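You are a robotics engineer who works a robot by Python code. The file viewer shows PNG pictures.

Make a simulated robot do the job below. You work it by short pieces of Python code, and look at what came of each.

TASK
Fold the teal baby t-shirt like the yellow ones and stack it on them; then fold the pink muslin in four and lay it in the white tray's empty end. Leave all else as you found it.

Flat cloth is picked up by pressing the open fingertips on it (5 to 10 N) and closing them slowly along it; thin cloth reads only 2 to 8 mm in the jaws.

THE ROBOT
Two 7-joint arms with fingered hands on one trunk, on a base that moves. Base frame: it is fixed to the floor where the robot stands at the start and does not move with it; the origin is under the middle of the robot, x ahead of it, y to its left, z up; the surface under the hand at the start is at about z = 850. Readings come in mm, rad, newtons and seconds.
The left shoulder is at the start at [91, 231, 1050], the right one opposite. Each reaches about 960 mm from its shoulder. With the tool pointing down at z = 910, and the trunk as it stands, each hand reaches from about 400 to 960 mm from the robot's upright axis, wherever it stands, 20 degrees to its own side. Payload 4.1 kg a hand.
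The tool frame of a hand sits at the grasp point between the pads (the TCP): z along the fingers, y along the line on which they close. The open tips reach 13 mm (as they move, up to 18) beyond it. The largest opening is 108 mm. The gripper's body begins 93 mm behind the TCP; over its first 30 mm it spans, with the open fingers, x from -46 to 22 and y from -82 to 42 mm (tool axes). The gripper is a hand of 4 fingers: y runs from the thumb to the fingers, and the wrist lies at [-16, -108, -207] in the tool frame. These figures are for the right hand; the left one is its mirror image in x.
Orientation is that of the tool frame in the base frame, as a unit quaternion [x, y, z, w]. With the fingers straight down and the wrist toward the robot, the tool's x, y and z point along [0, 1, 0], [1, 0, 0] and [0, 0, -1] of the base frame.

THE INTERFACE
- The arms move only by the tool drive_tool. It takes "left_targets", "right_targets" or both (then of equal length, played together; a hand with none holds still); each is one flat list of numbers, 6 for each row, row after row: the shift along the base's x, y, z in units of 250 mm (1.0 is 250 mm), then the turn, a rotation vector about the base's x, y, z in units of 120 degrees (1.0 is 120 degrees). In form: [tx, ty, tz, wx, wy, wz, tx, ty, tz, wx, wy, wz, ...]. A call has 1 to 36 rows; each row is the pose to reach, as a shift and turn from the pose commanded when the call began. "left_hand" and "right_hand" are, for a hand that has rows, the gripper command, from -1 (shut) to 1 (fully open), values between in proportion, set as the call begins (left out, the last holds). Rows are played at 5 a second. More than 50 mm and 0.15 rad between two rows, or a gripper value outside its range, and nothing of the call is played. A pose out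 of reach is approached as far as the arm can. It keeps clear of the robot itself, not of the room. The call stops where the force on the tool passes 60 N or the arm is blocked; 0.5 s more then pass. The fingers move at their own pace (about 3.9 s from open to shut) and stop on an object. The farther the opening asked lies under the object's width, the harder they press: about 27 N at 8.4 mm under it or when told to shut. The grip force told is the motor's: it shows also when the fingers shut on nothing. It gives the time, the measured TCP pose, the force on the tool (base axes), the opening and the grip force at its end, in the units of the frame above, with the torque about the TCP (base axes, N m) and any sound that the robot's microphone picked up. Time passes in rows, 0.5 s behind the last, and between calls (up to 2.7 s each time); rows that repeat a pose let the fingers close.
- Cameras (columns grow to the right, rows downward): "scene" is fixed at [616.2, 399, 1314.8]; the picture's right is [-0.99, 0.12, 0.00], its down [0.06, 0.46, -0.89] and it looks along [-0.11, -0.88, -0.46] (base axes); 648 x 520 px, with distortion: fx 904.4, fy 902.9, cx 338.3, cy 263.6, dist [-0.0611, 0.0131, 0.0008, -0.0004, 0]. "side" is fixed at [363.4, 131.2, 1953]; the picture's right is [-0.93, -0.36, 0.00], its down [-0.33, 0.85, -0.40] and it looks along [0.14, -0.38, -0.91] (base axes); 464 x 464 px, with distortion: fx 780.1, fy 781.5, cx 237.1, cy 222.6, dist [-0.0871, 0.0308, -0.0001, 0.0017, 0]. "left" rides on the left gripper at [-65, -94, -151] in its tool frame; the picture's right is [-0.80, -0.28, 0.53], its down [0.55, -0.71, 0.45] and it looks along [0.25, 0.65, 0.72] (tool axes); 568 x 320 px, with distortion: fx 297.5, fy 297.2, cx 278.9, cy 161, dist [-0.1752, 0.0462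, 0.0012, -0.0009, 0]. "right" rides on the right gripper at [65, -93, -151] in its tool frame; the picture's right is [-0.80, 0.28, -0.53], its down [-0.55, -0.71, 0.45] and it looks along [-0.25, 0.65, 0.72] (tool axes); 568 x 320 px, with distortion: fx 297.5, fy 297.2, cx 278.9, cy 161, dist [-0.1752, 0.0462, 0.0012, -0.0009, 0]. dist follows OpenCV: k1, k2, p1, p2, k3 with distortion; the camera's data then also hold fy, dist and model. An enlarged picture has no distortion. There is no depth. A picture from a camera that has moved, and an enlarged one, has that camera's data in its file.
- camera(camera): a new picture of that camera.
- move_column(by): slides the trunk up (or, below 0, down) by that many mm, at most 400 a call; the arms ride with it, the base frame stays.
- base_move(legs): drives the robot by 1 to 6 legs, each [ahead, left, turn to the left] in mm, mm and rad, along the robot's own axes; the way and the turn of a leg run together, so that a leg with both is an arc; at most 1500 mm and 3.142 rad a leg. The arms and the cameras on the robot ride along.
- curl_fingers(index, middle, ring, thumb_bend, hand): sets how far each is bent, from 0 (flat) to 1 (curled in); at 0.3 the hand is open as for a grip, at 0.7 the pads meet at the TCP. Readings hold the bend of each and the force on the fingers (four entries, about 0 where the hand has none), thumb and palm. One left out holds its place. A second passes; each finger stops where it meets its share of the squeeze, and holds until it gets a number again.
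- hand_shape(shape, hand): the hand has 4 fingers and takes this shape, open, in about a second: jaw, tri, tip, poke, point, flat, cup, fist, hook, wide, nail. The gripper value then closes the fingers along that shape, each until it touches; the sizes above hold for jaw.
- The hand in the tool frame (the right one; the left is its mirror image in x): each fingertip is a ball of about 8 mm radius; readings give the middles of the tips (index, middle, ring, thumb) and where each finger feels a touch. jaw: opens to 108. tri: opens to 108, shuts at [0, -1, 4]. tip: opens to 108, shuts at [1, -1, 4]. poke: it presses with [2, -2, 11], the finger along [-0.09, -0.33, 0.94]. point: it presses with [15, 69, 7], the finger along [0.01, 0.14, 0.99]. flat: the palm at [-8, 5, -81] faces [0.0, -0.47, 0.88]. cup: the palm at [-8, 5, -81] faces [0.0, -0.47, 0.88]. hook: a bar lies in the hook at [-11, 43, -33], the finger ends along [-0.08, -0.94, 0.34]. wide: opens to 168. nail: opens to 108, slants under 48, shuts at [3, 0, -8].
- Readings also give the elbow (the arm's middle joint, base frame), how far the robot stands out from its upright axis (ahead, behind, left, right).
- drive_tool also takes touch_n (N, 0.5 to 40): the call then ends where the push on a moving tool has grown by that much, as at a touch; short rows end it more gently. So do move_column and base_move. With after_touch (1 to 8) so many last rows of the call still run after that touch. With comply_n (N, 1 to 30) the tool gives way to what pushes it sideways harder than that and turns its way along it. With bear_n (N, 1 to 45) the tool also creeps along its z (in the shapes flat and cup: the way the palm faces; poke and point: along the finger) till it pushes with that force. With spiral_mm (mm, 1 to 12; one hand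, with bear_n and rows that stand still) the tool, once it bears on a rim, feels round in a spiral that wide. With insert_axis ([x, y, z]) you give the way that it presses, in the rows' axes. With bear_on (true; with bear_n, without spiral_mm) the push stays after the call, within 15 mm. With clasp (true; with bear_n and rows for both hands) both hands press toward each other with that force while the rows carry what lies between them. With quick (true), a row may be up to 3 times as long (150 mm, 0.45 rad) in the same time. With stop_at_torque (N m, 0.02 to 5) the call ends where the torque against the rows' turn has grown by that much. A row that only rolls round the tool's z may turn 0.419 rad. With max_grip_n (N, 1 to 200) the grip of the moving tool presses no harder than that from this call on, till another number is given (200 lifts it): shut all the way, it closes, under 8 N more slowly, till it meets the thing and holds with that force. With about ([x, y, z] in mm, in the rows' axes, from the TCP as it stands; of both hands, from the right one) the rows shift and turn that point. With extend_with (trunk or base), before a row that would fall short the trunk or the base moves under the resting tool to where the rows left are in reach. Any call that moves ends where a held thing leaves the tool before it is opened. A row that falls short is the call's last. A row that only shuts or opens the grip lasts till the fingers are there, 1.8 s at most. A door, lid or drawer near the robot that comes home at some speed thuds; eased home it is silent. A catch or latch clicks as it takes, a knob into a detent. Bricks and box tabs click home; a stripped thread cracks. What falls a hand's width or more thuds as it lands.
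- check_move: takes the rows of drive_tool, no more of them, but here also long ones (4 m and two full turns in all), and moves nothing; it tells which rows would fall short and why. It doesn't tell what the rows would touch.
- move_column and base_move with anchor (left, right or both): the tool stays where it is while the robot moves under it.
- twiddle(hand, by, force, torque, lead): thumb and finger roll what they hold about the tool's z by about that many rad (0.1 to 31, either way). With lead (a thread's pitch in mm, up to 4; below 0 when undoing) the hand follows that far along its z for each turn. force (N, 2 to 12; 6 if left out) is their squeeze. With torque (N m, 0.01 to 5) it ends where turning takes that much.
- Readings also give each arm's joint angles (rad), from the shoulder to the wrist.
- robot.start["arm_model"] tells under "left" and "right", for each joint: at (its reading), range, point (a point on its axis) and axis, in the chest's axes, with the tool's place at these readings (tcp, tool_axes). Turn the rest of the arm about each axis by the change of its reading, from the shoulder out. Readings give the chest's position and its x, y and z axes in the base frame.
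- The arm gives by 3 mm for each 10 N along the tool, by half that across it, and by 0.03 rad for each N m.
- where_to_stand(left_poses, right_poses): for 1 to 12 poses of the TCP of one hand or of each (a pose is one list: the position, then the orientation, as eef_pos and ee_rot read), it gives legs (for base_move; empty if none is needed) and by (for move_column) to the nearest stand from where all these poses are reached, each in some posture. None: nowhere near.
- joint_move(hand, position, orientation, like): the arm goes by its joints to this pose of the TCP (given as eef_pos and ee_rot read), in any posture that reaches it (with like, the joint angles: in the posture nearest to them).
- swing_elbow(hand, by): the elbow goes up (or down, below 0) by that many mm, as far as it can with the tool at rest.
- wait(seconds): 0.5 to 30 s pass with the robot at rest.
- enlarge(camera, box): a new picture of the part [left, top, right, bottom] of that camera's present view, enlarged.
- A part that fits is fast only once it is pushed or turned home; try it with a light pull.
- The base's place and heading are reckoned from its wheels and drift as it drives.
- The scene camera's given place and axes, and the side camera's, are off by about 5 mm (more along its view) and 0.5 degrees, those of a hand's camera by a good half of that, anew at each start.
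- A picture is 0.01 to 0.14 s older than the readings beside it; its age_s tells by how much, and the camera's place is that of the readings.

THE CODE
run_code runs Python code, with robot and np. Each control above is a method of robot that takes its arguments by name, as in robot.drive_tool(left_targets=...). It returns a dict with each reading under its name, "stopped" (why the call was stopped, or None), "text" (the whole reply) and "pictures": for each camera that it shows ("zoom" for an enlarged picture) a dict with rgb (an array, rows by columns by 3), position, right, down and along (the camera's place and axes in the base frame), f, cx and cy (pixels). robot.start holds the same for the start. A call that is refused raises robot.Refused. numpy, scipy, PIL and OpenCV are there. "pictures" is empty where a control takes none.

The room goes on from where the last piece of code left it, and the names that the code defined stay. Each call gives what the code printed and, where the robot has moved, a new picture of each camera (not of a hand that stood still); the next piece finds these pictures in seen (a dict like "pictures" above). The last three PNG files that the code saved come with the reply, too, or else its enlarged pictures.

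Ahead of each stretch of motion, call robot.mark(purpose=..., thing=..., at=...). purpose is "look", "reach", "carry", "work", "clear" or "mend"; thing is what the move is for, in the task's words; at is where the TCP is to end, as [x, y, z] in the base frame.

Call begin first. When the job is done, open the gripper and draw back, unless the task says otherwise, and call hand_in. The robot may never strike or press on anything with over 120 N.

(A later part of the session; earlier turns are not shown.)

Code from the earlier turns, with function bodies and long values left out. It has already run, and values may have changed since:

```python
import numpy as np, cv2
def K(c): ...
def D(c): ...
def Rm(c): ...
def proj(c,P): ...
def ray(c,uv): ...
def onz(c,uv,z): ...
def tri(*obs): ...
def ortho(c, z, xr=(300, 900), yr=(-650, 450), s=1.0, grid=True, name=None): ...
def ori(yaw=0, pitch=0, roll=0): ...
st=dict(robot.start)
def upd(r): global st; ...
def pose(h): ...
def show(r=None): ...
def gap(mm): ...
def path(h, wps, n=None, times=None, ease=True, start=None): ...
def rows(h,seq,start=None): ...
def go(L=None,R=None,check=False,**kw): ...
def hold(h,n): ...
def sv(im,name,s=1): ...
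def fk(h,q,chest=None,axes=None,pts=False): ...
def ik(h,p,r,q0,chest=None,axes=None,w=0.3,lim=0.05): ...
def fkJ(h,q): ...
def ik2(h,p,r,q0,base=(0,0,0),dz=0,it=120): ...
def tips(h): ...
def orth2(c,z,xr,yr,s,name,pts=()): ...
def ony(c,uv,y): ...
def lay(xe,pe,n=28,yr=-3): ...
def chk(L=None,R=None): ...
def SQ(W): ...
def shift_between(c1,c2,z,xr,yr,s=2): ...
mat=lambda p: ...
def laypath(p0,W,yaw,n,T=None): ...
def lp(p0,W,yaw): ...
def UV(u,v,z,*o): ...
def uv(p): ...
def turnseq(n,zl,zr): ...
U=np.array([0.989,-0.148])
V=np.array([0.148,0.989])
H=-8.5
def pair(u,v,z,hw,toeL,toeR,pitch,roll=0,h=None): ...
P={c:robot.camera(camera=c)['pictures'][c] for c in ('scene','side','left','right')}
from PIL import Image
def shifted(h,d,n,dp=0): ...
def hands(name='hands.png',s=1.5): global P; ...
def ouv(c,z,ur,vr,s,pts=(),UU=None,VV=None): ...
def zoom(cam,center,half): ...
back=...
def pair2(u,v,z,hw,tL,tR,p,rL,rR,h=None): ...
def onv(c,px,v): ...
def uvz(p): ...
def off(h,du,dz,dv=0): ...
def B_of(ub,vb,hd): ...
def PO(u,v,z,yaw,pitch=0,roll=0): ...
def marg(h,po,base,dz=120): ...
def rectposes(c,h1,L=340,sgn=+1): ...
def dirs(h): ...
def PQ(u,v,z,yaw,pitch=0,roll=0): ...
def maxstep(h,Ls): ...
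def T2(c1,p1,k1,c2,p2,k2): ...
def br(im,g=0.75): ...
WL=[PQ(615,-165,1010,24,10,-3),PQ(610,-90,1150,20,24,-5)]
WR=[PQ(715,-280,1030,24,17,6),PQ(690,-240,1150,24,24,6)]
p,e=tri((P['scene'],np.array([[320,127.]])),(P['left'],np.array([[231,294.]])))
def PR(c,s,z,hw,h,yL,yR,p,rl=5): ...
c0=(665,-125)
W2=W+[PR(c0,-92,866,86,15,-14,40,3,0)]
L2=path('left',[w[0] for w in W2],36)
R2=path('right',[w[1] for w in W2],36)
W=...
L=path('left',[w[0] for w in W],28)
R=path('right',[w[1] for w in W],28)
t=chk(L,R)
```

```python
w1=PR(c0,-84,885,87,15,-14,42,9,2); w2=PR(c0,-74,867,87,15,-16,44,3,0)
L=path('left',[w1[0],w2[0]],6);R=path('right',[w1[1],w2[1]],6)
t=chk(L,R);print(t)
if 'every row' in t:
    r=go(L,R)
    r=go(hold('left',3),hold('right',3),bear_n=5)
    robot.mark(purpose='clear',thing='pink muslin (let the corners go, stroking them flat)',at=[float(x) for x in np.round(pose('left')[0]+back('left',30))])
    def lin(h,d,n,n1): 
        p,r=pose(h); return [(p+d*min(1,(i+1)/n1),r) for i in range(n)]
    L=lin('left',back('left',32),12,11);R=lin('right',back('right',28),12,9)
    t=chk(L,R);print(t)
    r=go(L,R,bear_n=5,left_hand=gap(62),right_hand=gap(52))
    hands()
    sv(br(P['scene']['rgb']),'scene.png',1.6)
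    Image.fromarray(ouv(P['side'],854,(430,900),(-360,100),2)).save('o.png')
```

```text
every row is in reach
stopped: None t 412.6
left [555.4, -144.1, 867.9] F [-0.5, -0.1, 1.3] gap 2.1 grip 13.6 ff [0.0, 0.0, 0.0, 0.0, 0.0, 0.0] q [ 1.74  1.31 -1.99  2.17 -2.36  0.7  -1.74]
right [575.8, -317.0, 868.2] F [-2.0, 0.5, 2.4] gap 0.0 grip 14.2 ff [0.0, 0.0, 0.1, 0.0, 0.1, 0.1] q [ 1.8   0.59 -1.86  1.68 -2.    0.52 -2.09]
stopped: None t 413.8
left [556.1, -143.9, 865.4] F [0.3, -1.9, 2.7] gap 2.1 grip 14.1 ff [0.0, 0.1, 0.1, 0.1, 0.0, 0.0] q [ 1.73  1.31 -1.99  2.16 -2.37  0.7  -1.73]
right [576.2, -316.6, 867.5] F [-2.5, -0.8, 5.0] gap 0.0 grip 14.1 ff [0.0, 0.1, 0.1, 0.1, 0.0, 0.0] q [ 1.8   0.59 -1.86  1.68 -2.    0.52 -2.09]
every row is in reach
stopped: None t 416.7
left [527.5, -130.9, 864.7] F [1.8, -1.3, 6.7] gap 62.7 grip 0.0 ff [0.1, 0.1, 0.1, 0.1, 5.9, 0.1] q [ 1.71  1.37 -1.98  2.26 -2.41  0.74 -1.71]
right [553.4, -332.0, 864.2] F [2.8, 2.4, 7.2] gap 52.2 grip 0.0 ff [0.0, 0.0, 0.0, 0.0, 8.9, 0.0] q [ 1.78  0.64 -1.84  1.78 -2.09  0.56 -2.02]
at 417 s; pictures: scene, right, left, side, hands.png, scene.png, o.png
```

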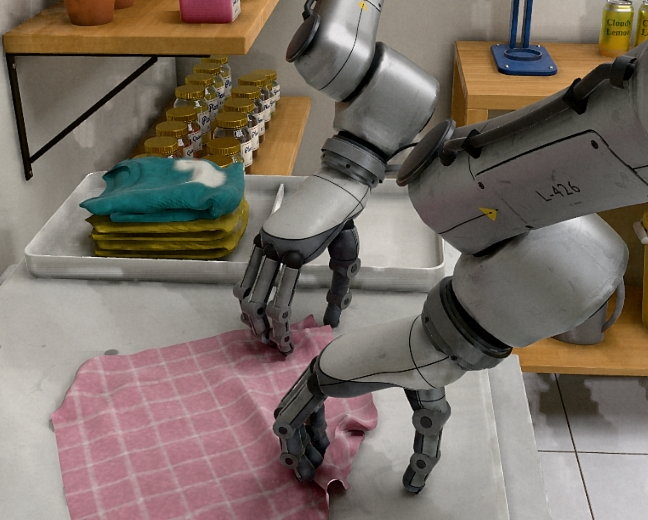

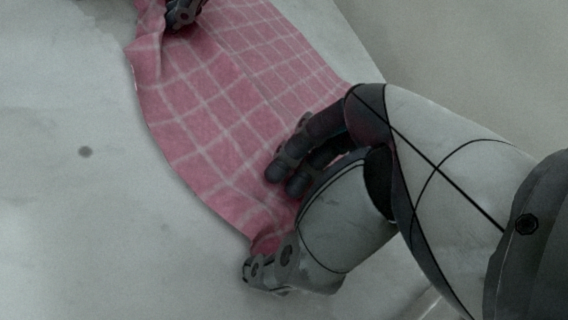

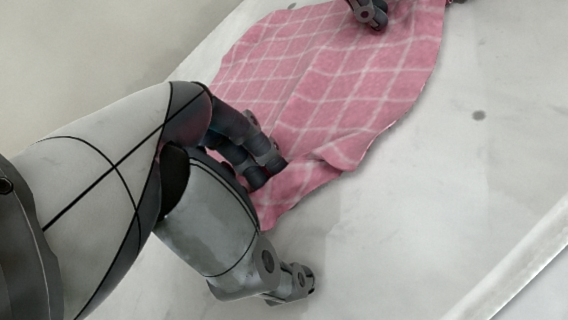

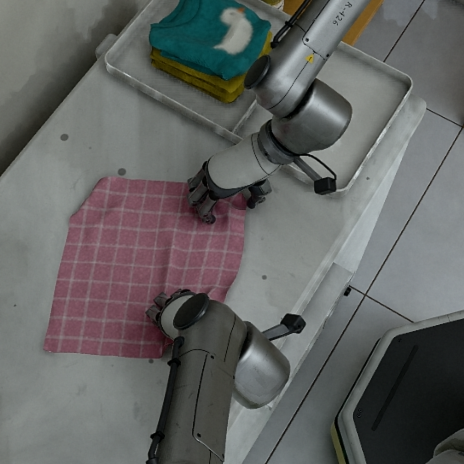

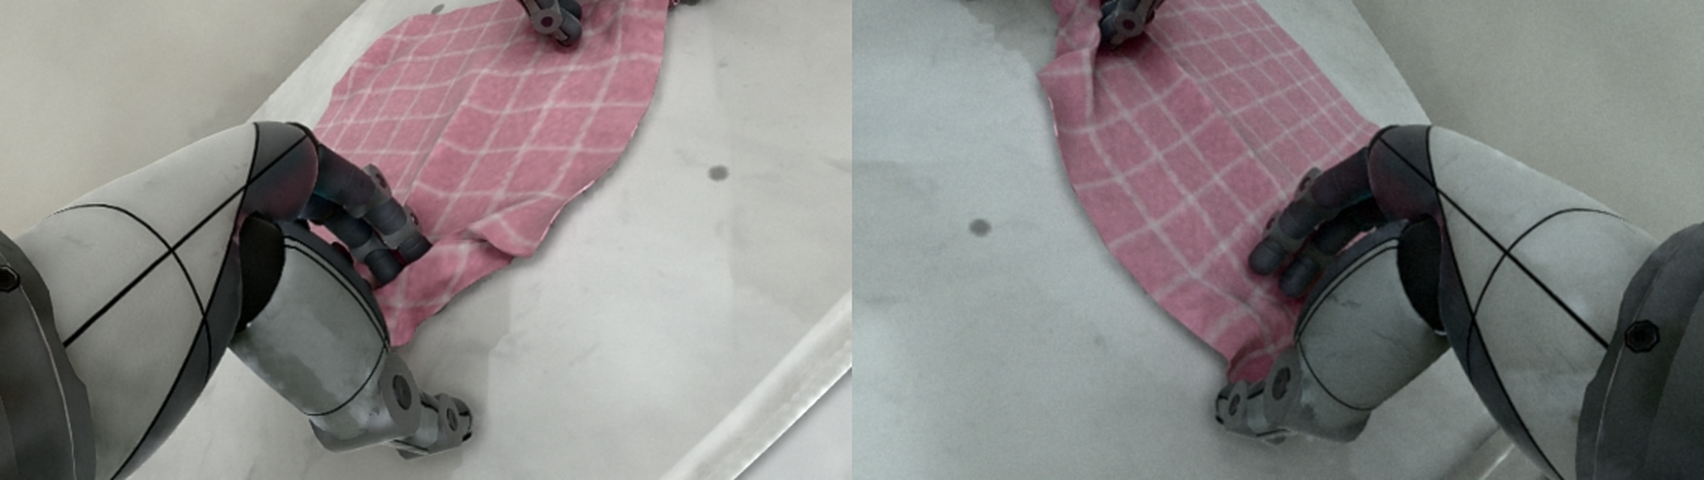

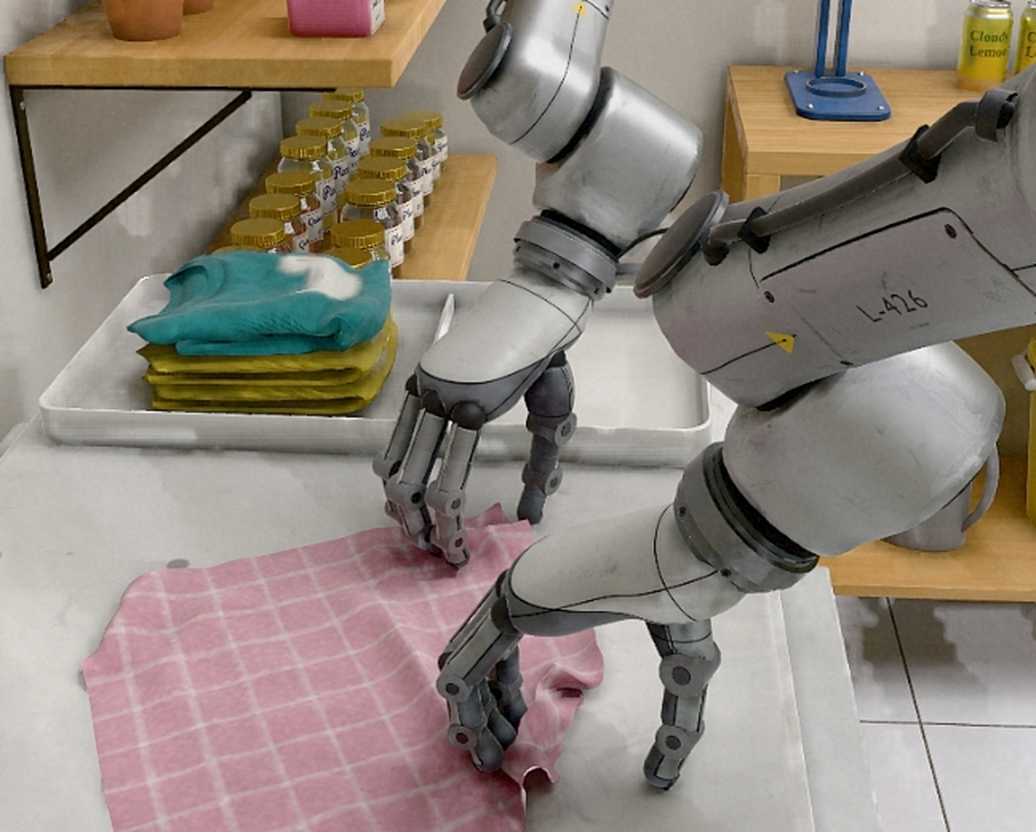

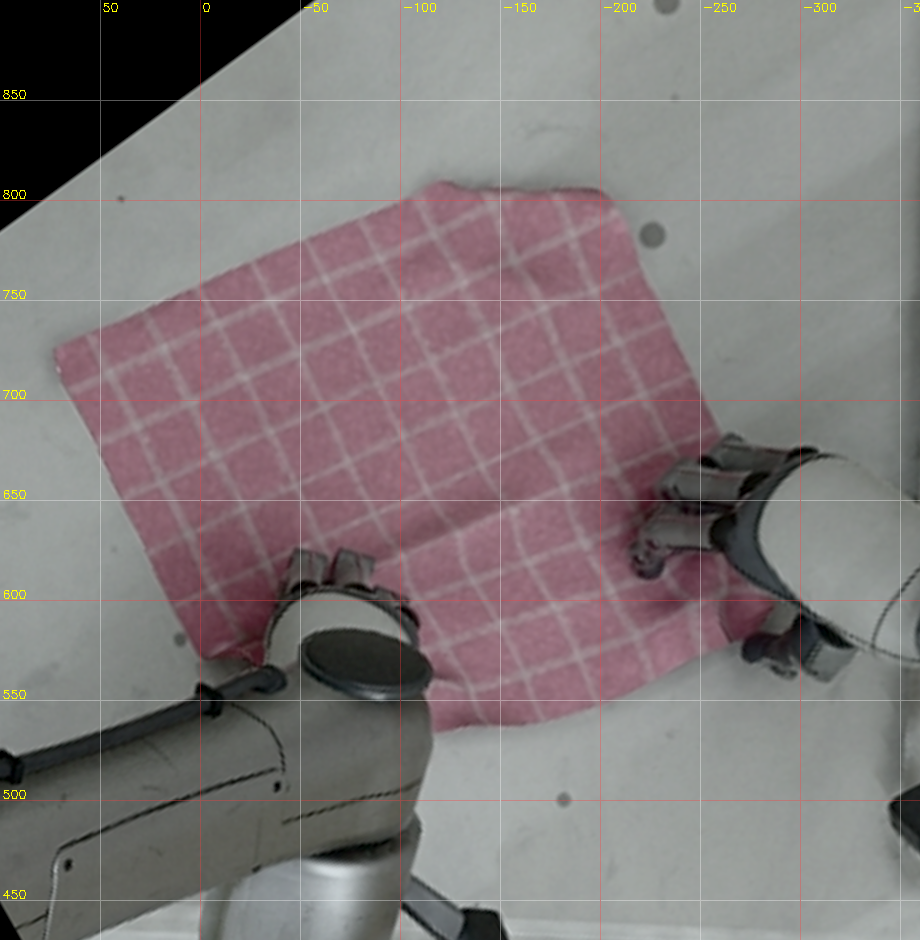

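```python
c1=(642,-125)
w=PR(c1,0,935,98,24,20,26,0,0)
robot.mark(purpose='reach',thing='pink muslin (middle line, for the first fold)',at=[float(x) for x in np.round(w[0][0])])
pl,rl=pose('left');pr,rr=pose('right')
L=path('left',[(pl+[0,0,30],rl),w[0]],9);R=path('right',[(pr+[0,0,30],rr),w[1]],9)
print(maxstep('left',L))
t=chk(L,R);print(t)
if 'every row' in t:
    r=go(L,R,left_hand=gap(72),right_hand=gap(72))
    hands()
    sv(br(P['scene']['rgb']),'scene.png',1.6)
    pts=[t for h in('left','right') for t in tips(h)]
    Image.fromarray(np.hstack([ouv(P[c],854,(470,850),(-330,100),1.5,pts) for c in ('side','left','right')])).save('o.png')
```

```text
(np.float64(15.5), 0.107)
every row is in reach
stopped: None t 419.1
left [589.5, -124.1, 932.9] F [-0.5, 0.1, 0.1] gap 71.1 grip 0.1 ff [0.1, 0.0, 0.0, 0.0, 0.0, 0.0] q [ 1.85  1.26 -1.9   2.08 -2.06  1.14 -1.42]
right [642.2, -314.1, 930.9] F [-0.8, -1.8, 0.3] gap 69.6 grip 0.1 ff [0.0, 0.1, 0.1, 0.0, 0.1, 0.0] q [ 1.87  0.53 -1.8   1.44 -1.72  0.72 -2.14]
at 419 s; pictures: scene, right, left, side, hands.png, scene.png, o.png
```

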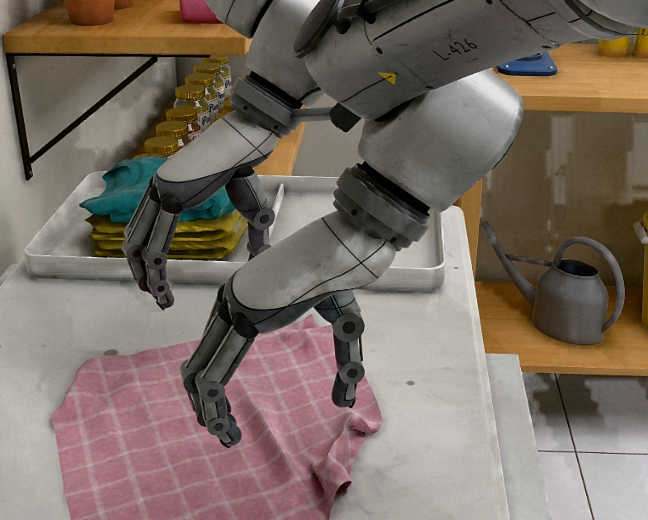

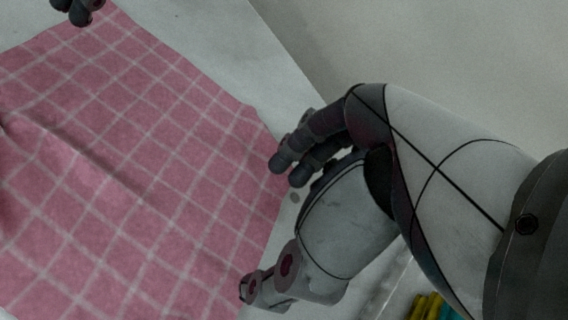

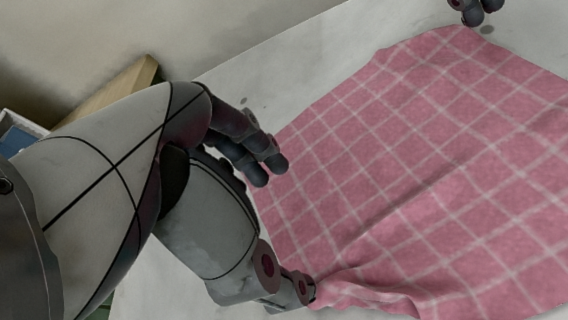

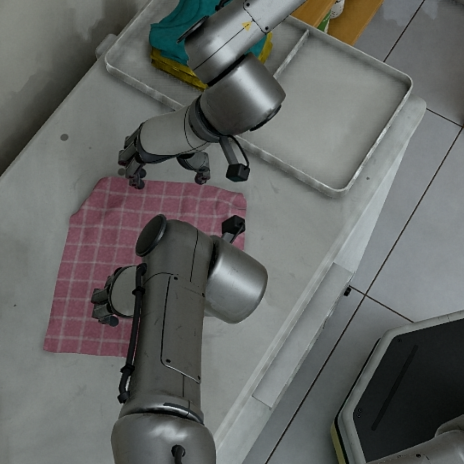

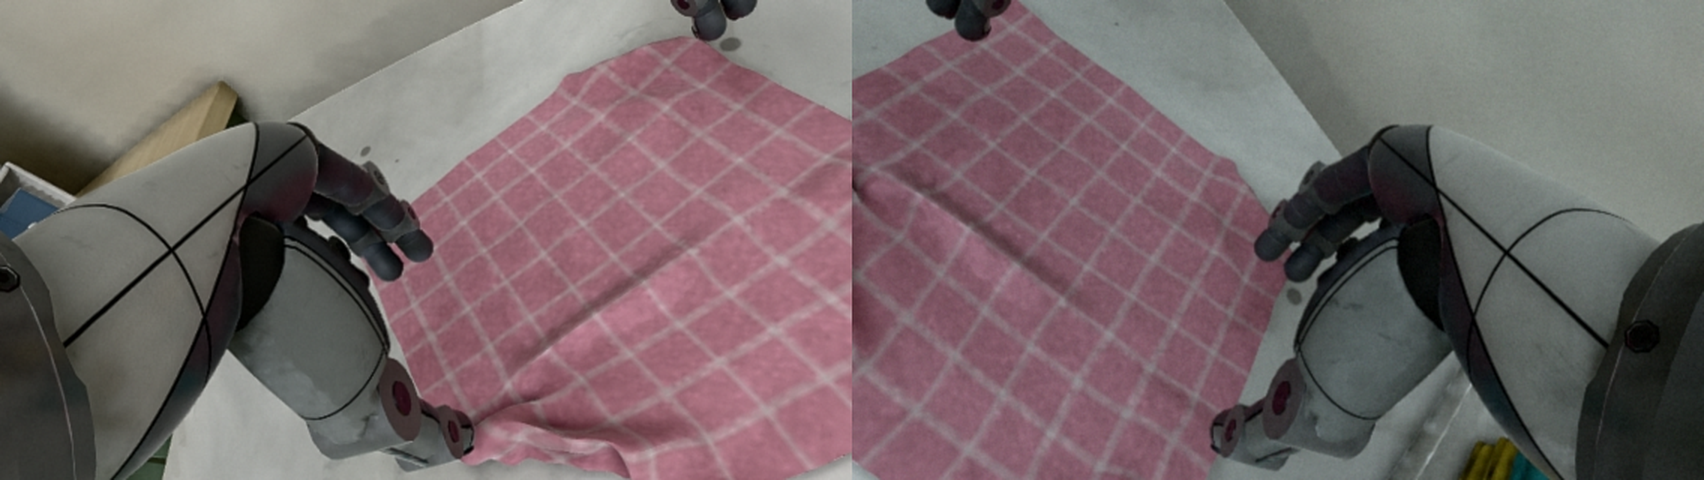

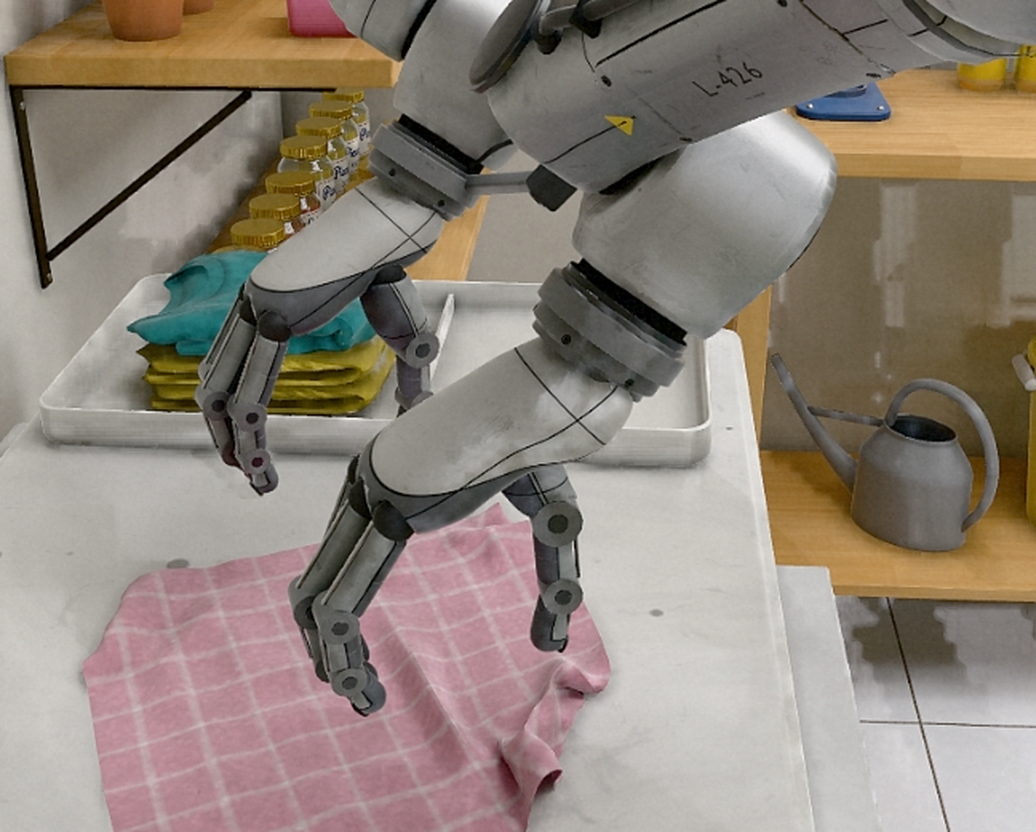

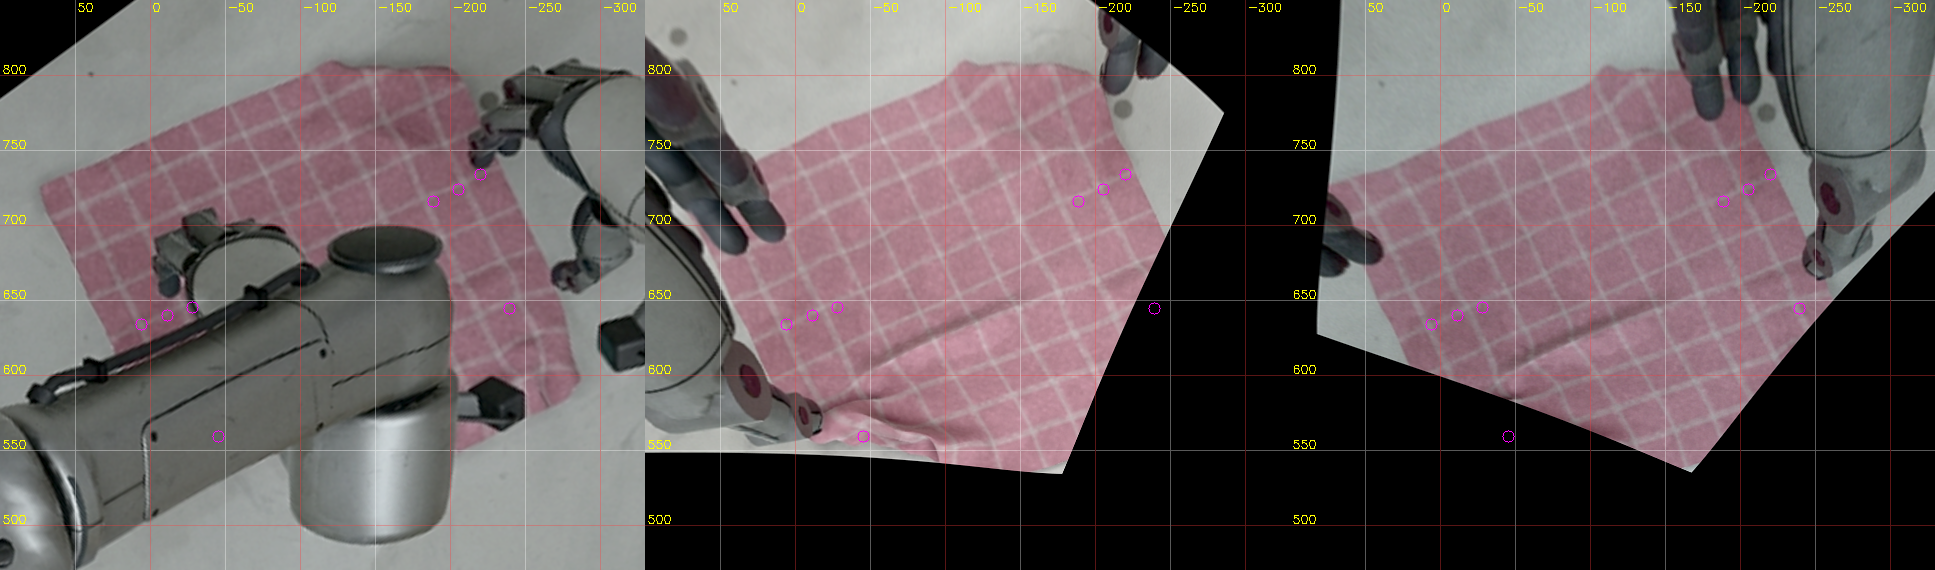

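```python
Z2=robot.enlarge(camera='scene',box=[260,390,410,520])['pictures']['zoom']; sv(br(Z2['rgb'],0.9),'z2.png',1.7)
ZL=robot.enlarge(camera='left',box=[270,220,450,320])['pictures']['zoom']; sv(br(ZL['rgb'],0.9),'zl.png',2)
Image.fromarray(ouv(Z2,858,(480,660),(-160,20),4)).save('o.png')
```

```text
at 419 s; pictures: z2.png, zl.png, o.png
```

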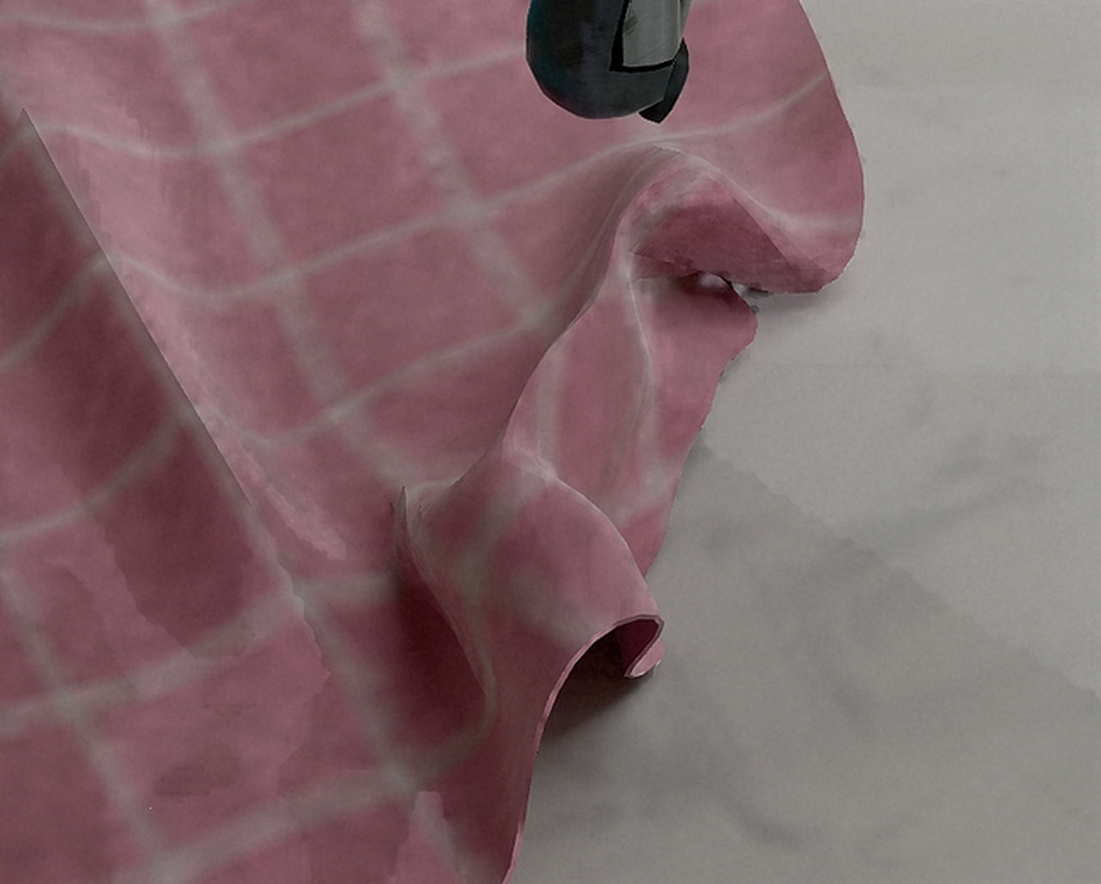

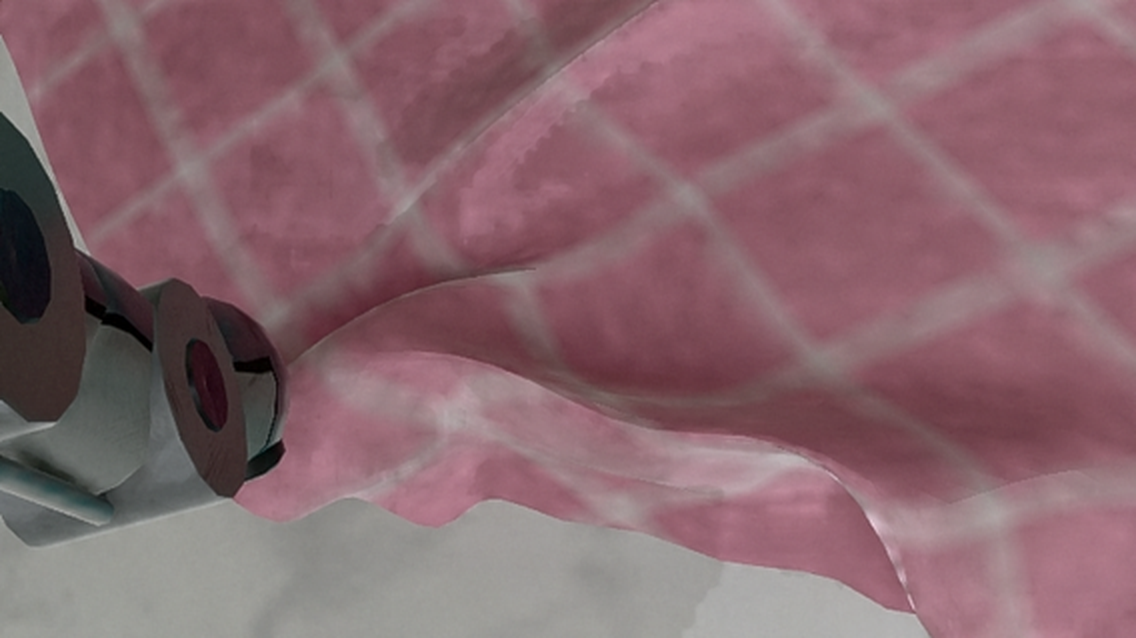

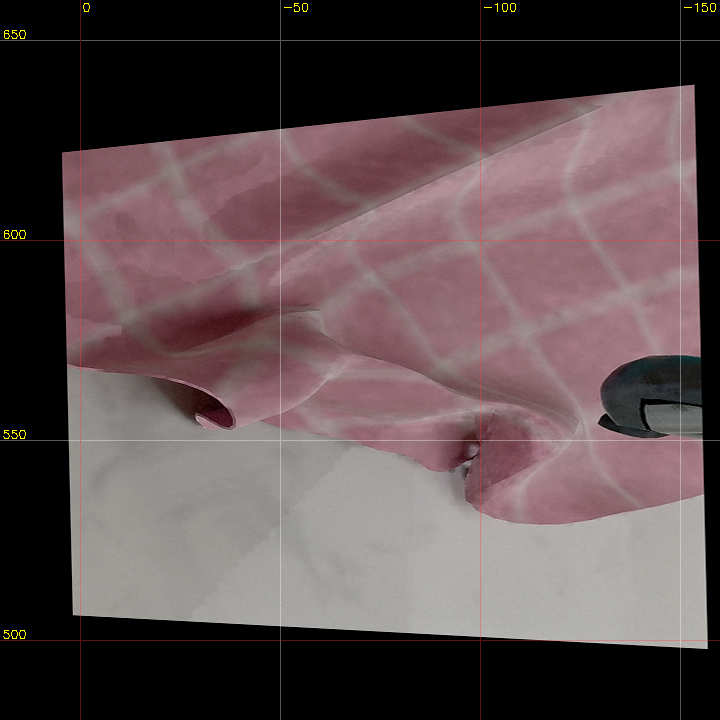

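```python
hh=24; dd,ll=dirs(hh); UU=dd[0]*U+dd[1]*V; VV=ll[0]*U+ll[1]*V
def ab(p): return np.round([np.dot(p[:2],UU),np.dot(p[:2],VV)],1)
ZA=robot.enlarge(camera='scene',box=[30,290,400,520])['pictures']['zoom']
ZS=robot.enlarge(camera='side',box=[30,150,270,390])['pictures']['zoom']
rng=((380,720),(-560,-190))
ims=[ouv(c,854,*rng,2.2,(),UU,VV) for c in (ZA,ZS,P['left'],P['right'])]
Image.fromarray(np.vstack([np.hstack(ims[:2]),np.hstack(ims[2:])])).save('o.png')
```

```text
at 419 s; pictures: o.png
```

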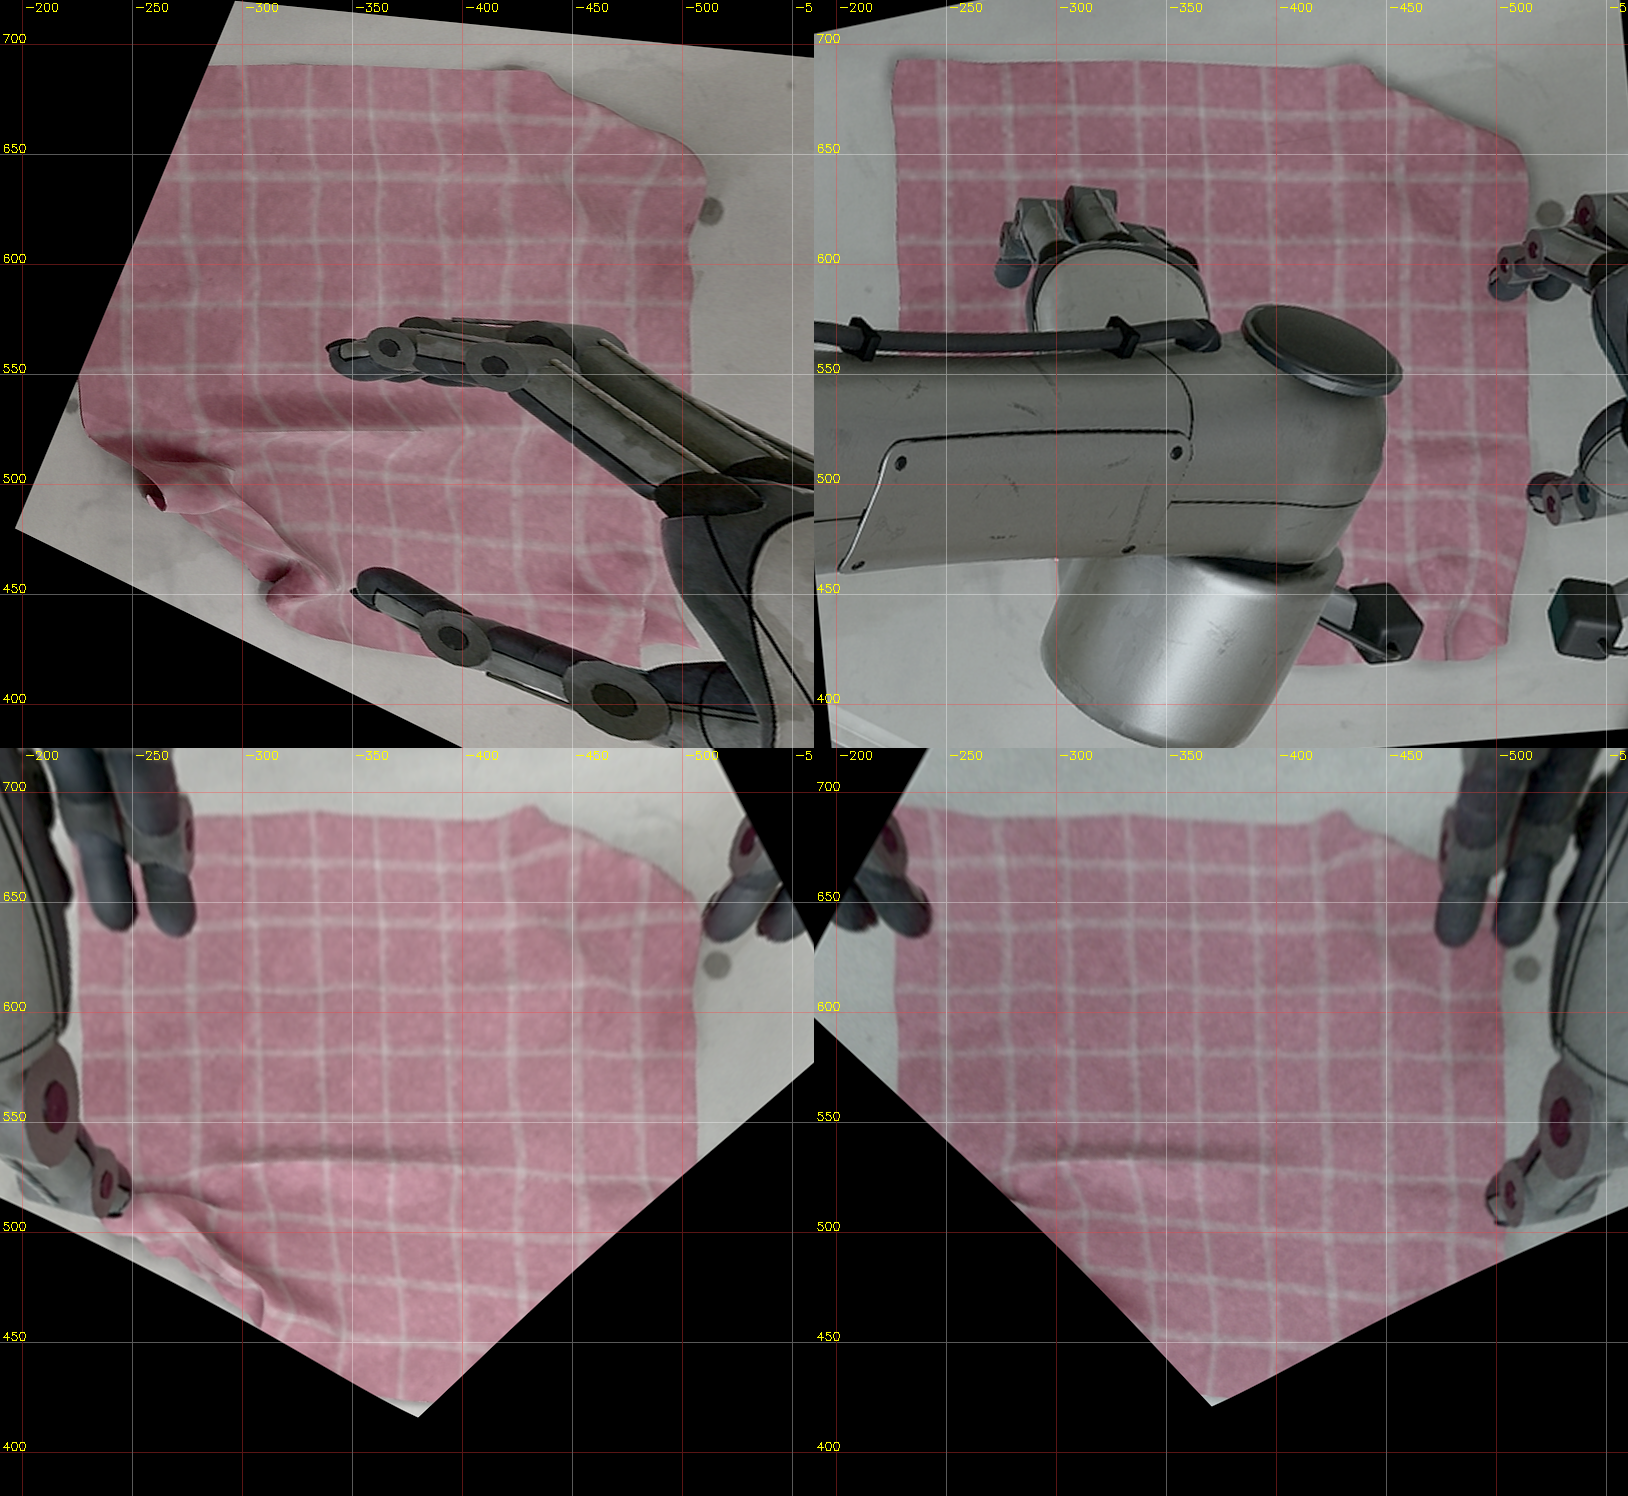

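```python
def AB(a,b,z,yaw,p=0,rl=0):
    q=a*UU+b*VV; return (np.array([q[0],q[1],z]),ori(H+yaw,p,rl))
l=AB(552.5,-294,868,18,0.7,0); r_=AB(552.5,-469,868,30,0.7,0)
L=path('left',[l],6);R=path('right',[r_],6)
t=chk(L,R);print(t)
robot.mark(purpose='reach',thing='pink muslin (middle line, for the first fold)',at=[float(x) for x in np.round(l[0])])
if 'every row' in t:
    r=go(L,R,left_hand=gap(64),right_hand=gap(64))
    r=go(hold('left',6),hold('right',6),bear_n=10)
    for h in('left','right'): print(h,[ (tuple(ab(t)),round(t[2],1)) for t in tips(h)],st[h+'_torque'])
    hands()
```

```text
every row is in reach
stopped: None t 420.9
left [610.9, -135.7, 867.9] F [0.0, 1.1, 1.0] gap 64.2 grip 0.0 ff [0.0, 0.0, 0.1, 0.0, 0.1, 0.0] q [ 1.73  1.14 -1.93  1.98 -2.18  1.06 -1.35]
right [657.7, -304.6, 867.5] F [-1.7, -0.5, 0.5] gap 63.6 grip 0.1 ff [0.1, 0.0, 0.1, 0.0, 0.1, 0.1] q [ 1.78  0.45 -1.84  1.34 -1.77  0.63 -2.19]
stopped: None t 422.6
left [611.6, -136.0, 863.1] F [0.8, 1.3, 11.7] gap 65.1 grip 0.0 ff [0.0, 0.1, 0.1, 0.1, 0.0, 0.1] q [ 1.71  1.13 -1.93  1.97 -2.19  1.06 -1.35]
right [658.2, -304.5, 862.2] F [-0.3, -0.8, 12.4] gap 64.2 grip 0.1 ff [0.0, 0.0, 0.0, 0.1, 2.3, 0.1] q [ 1.76  0.44 -1.84  1.32 -1.78  0.62 -2.19]
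left [((np.float64(591.7), np.float64(-307.5)), np.float64(859.1)), ((np.float64(593.9), np.float64(-288.2)), np.float64(859.1)), ((np.float64(595.4), np.float64(-271.2)), np.float64(863.4)), ((np.float64(513.9), np.float64(-286.7)), np.float64(859.8))] [0.16, 0.23, -0.05]
right [((np.float64(590.9), np.float64(-456.7)), np.float64(858.9)), ((np.float64(594.6), np.float64(-475.1)), np.float64(858.7)), ((np.float64(596.9), np.float64(-492.5)), np.float64(861.9)), ((np.float64(513.0), np.float64(-477.0)), np.float64(859.3))] [0.0, -0.06, -0.09]
at 423 s; pictures: scene, right, left, side, hands.png
```

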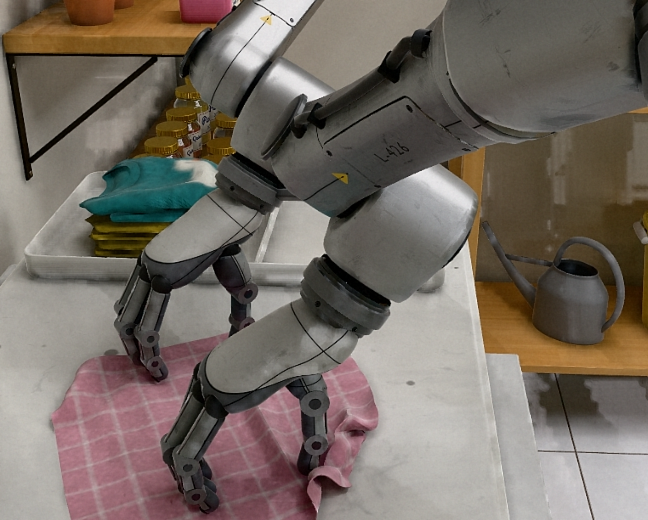

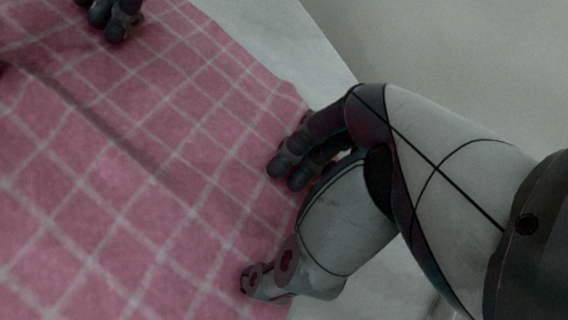

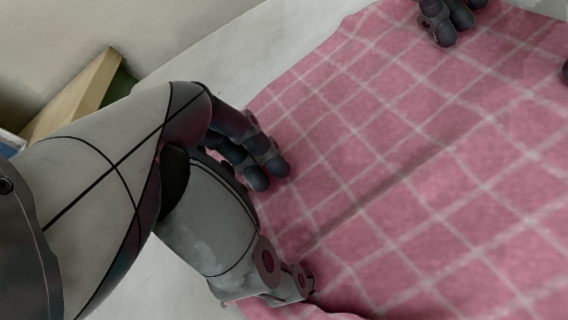

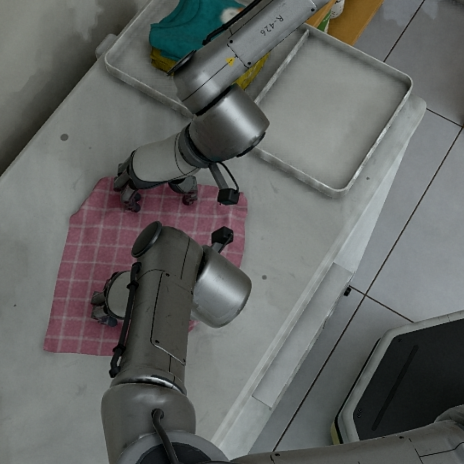

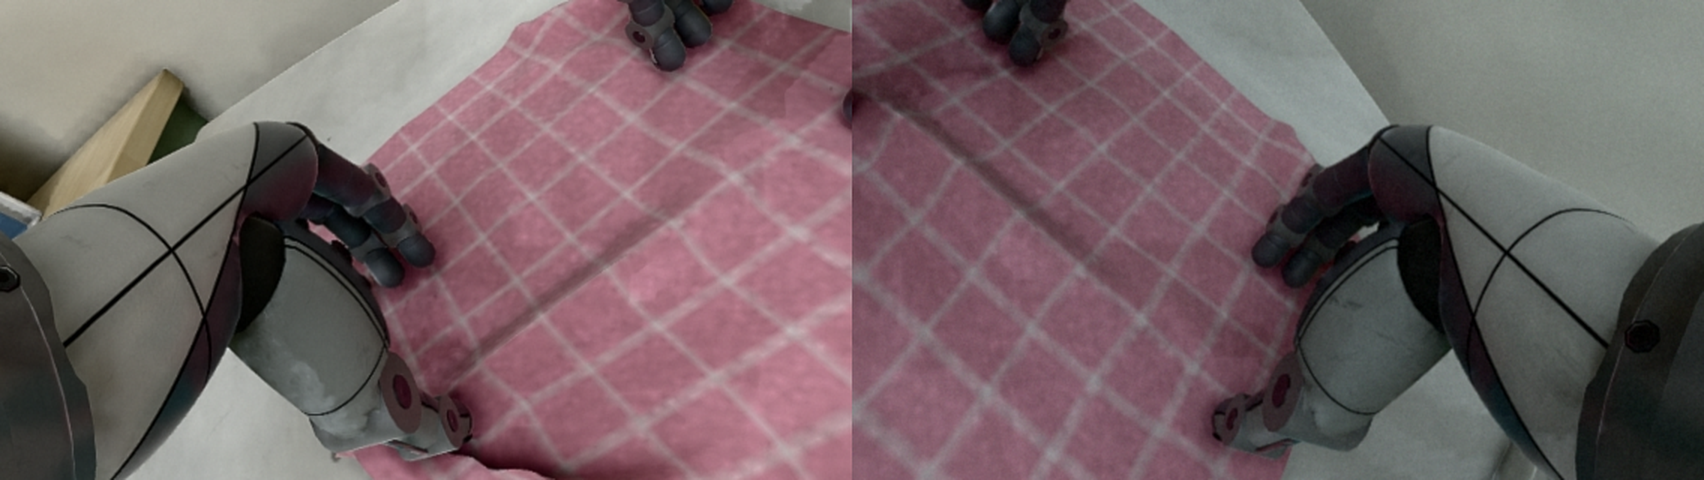

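```python
robot.mark(purpose='work',thing='pink muslin (pinch up the middle line)',at=[float(x) for x in np.round(pose('left')[0])])
pl,rl=pose('left');pr,rr=pose('right')
r=go([(pl,ori(H+18,-0.4,0))]*8,[(pr,ori(H+30,0.3,0))]*8,bear_n=10,left_hand=gap(26),right_hand=gap(26))
for h in('left','right'): print(h,[ (tuple(ab(t)),round(t[2],1)) for t in tips(h)],st[h+'_torque'])
hands()
ZS=robot.enlarge(camera='side',box=[30,150,270,390])['pictures']['zoom']
ims=[ouv(c,854,*rng,2.2,(),UU,VV) for c in (P['scene'],ZS)]
Image.fromarray(np.hstack(ims)).save('o.png')
```

```text
stopped: None t 424.7
left [611.6, -136.2, 861.9] F [0.1, 0.2, 9.8] gap 21.3 grip 1.7 ff [0.0, 0.0, 0.1, 0.0, 0.0, 0.0] q [ 1.71  1.14 -1.92  1.97 -2.18  1.04 -1.36]
right [658.2, -303.9, 861.0] F [-2.0, 0.9, 10.8] gap 15.0 grip 1.6 ff [0.0, 0.0, 0.0, 0.1, 0.3, 0.0] q [ 1.76  0.44 -1.84  1.32 -1.77  0.61 -2.2 ]
left [((np.float64(565.2), np.float64(-303.6)), np.float64(859.3)), ((np.float64(570.4), np.float64(-286.7)), np.float64(858.8)), ((np.float64(567.8), np.float64(-267.9)), np.float64(861.3)), ((np.float64(538.8), np.float64(-292.9)), np.float64(859.7))] [-0.1, -0.14, -0.17]
right [((np.float64(561.0), np.float64(-460.1)), np.float64(858.4)), ((np.float64(565.8), np.float64(-477.7)), np.float64(857.8)), ((np.float64(563.8), np.float64(-495.5)), np.float64(860.9)), ((np.float64(539.7), np.float64(-470.5)), np.float64(859.0))] [0.15, -0.44, -0.15]
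at 425 s; pictures: scene, right, left, side, hands.png, o.png
```

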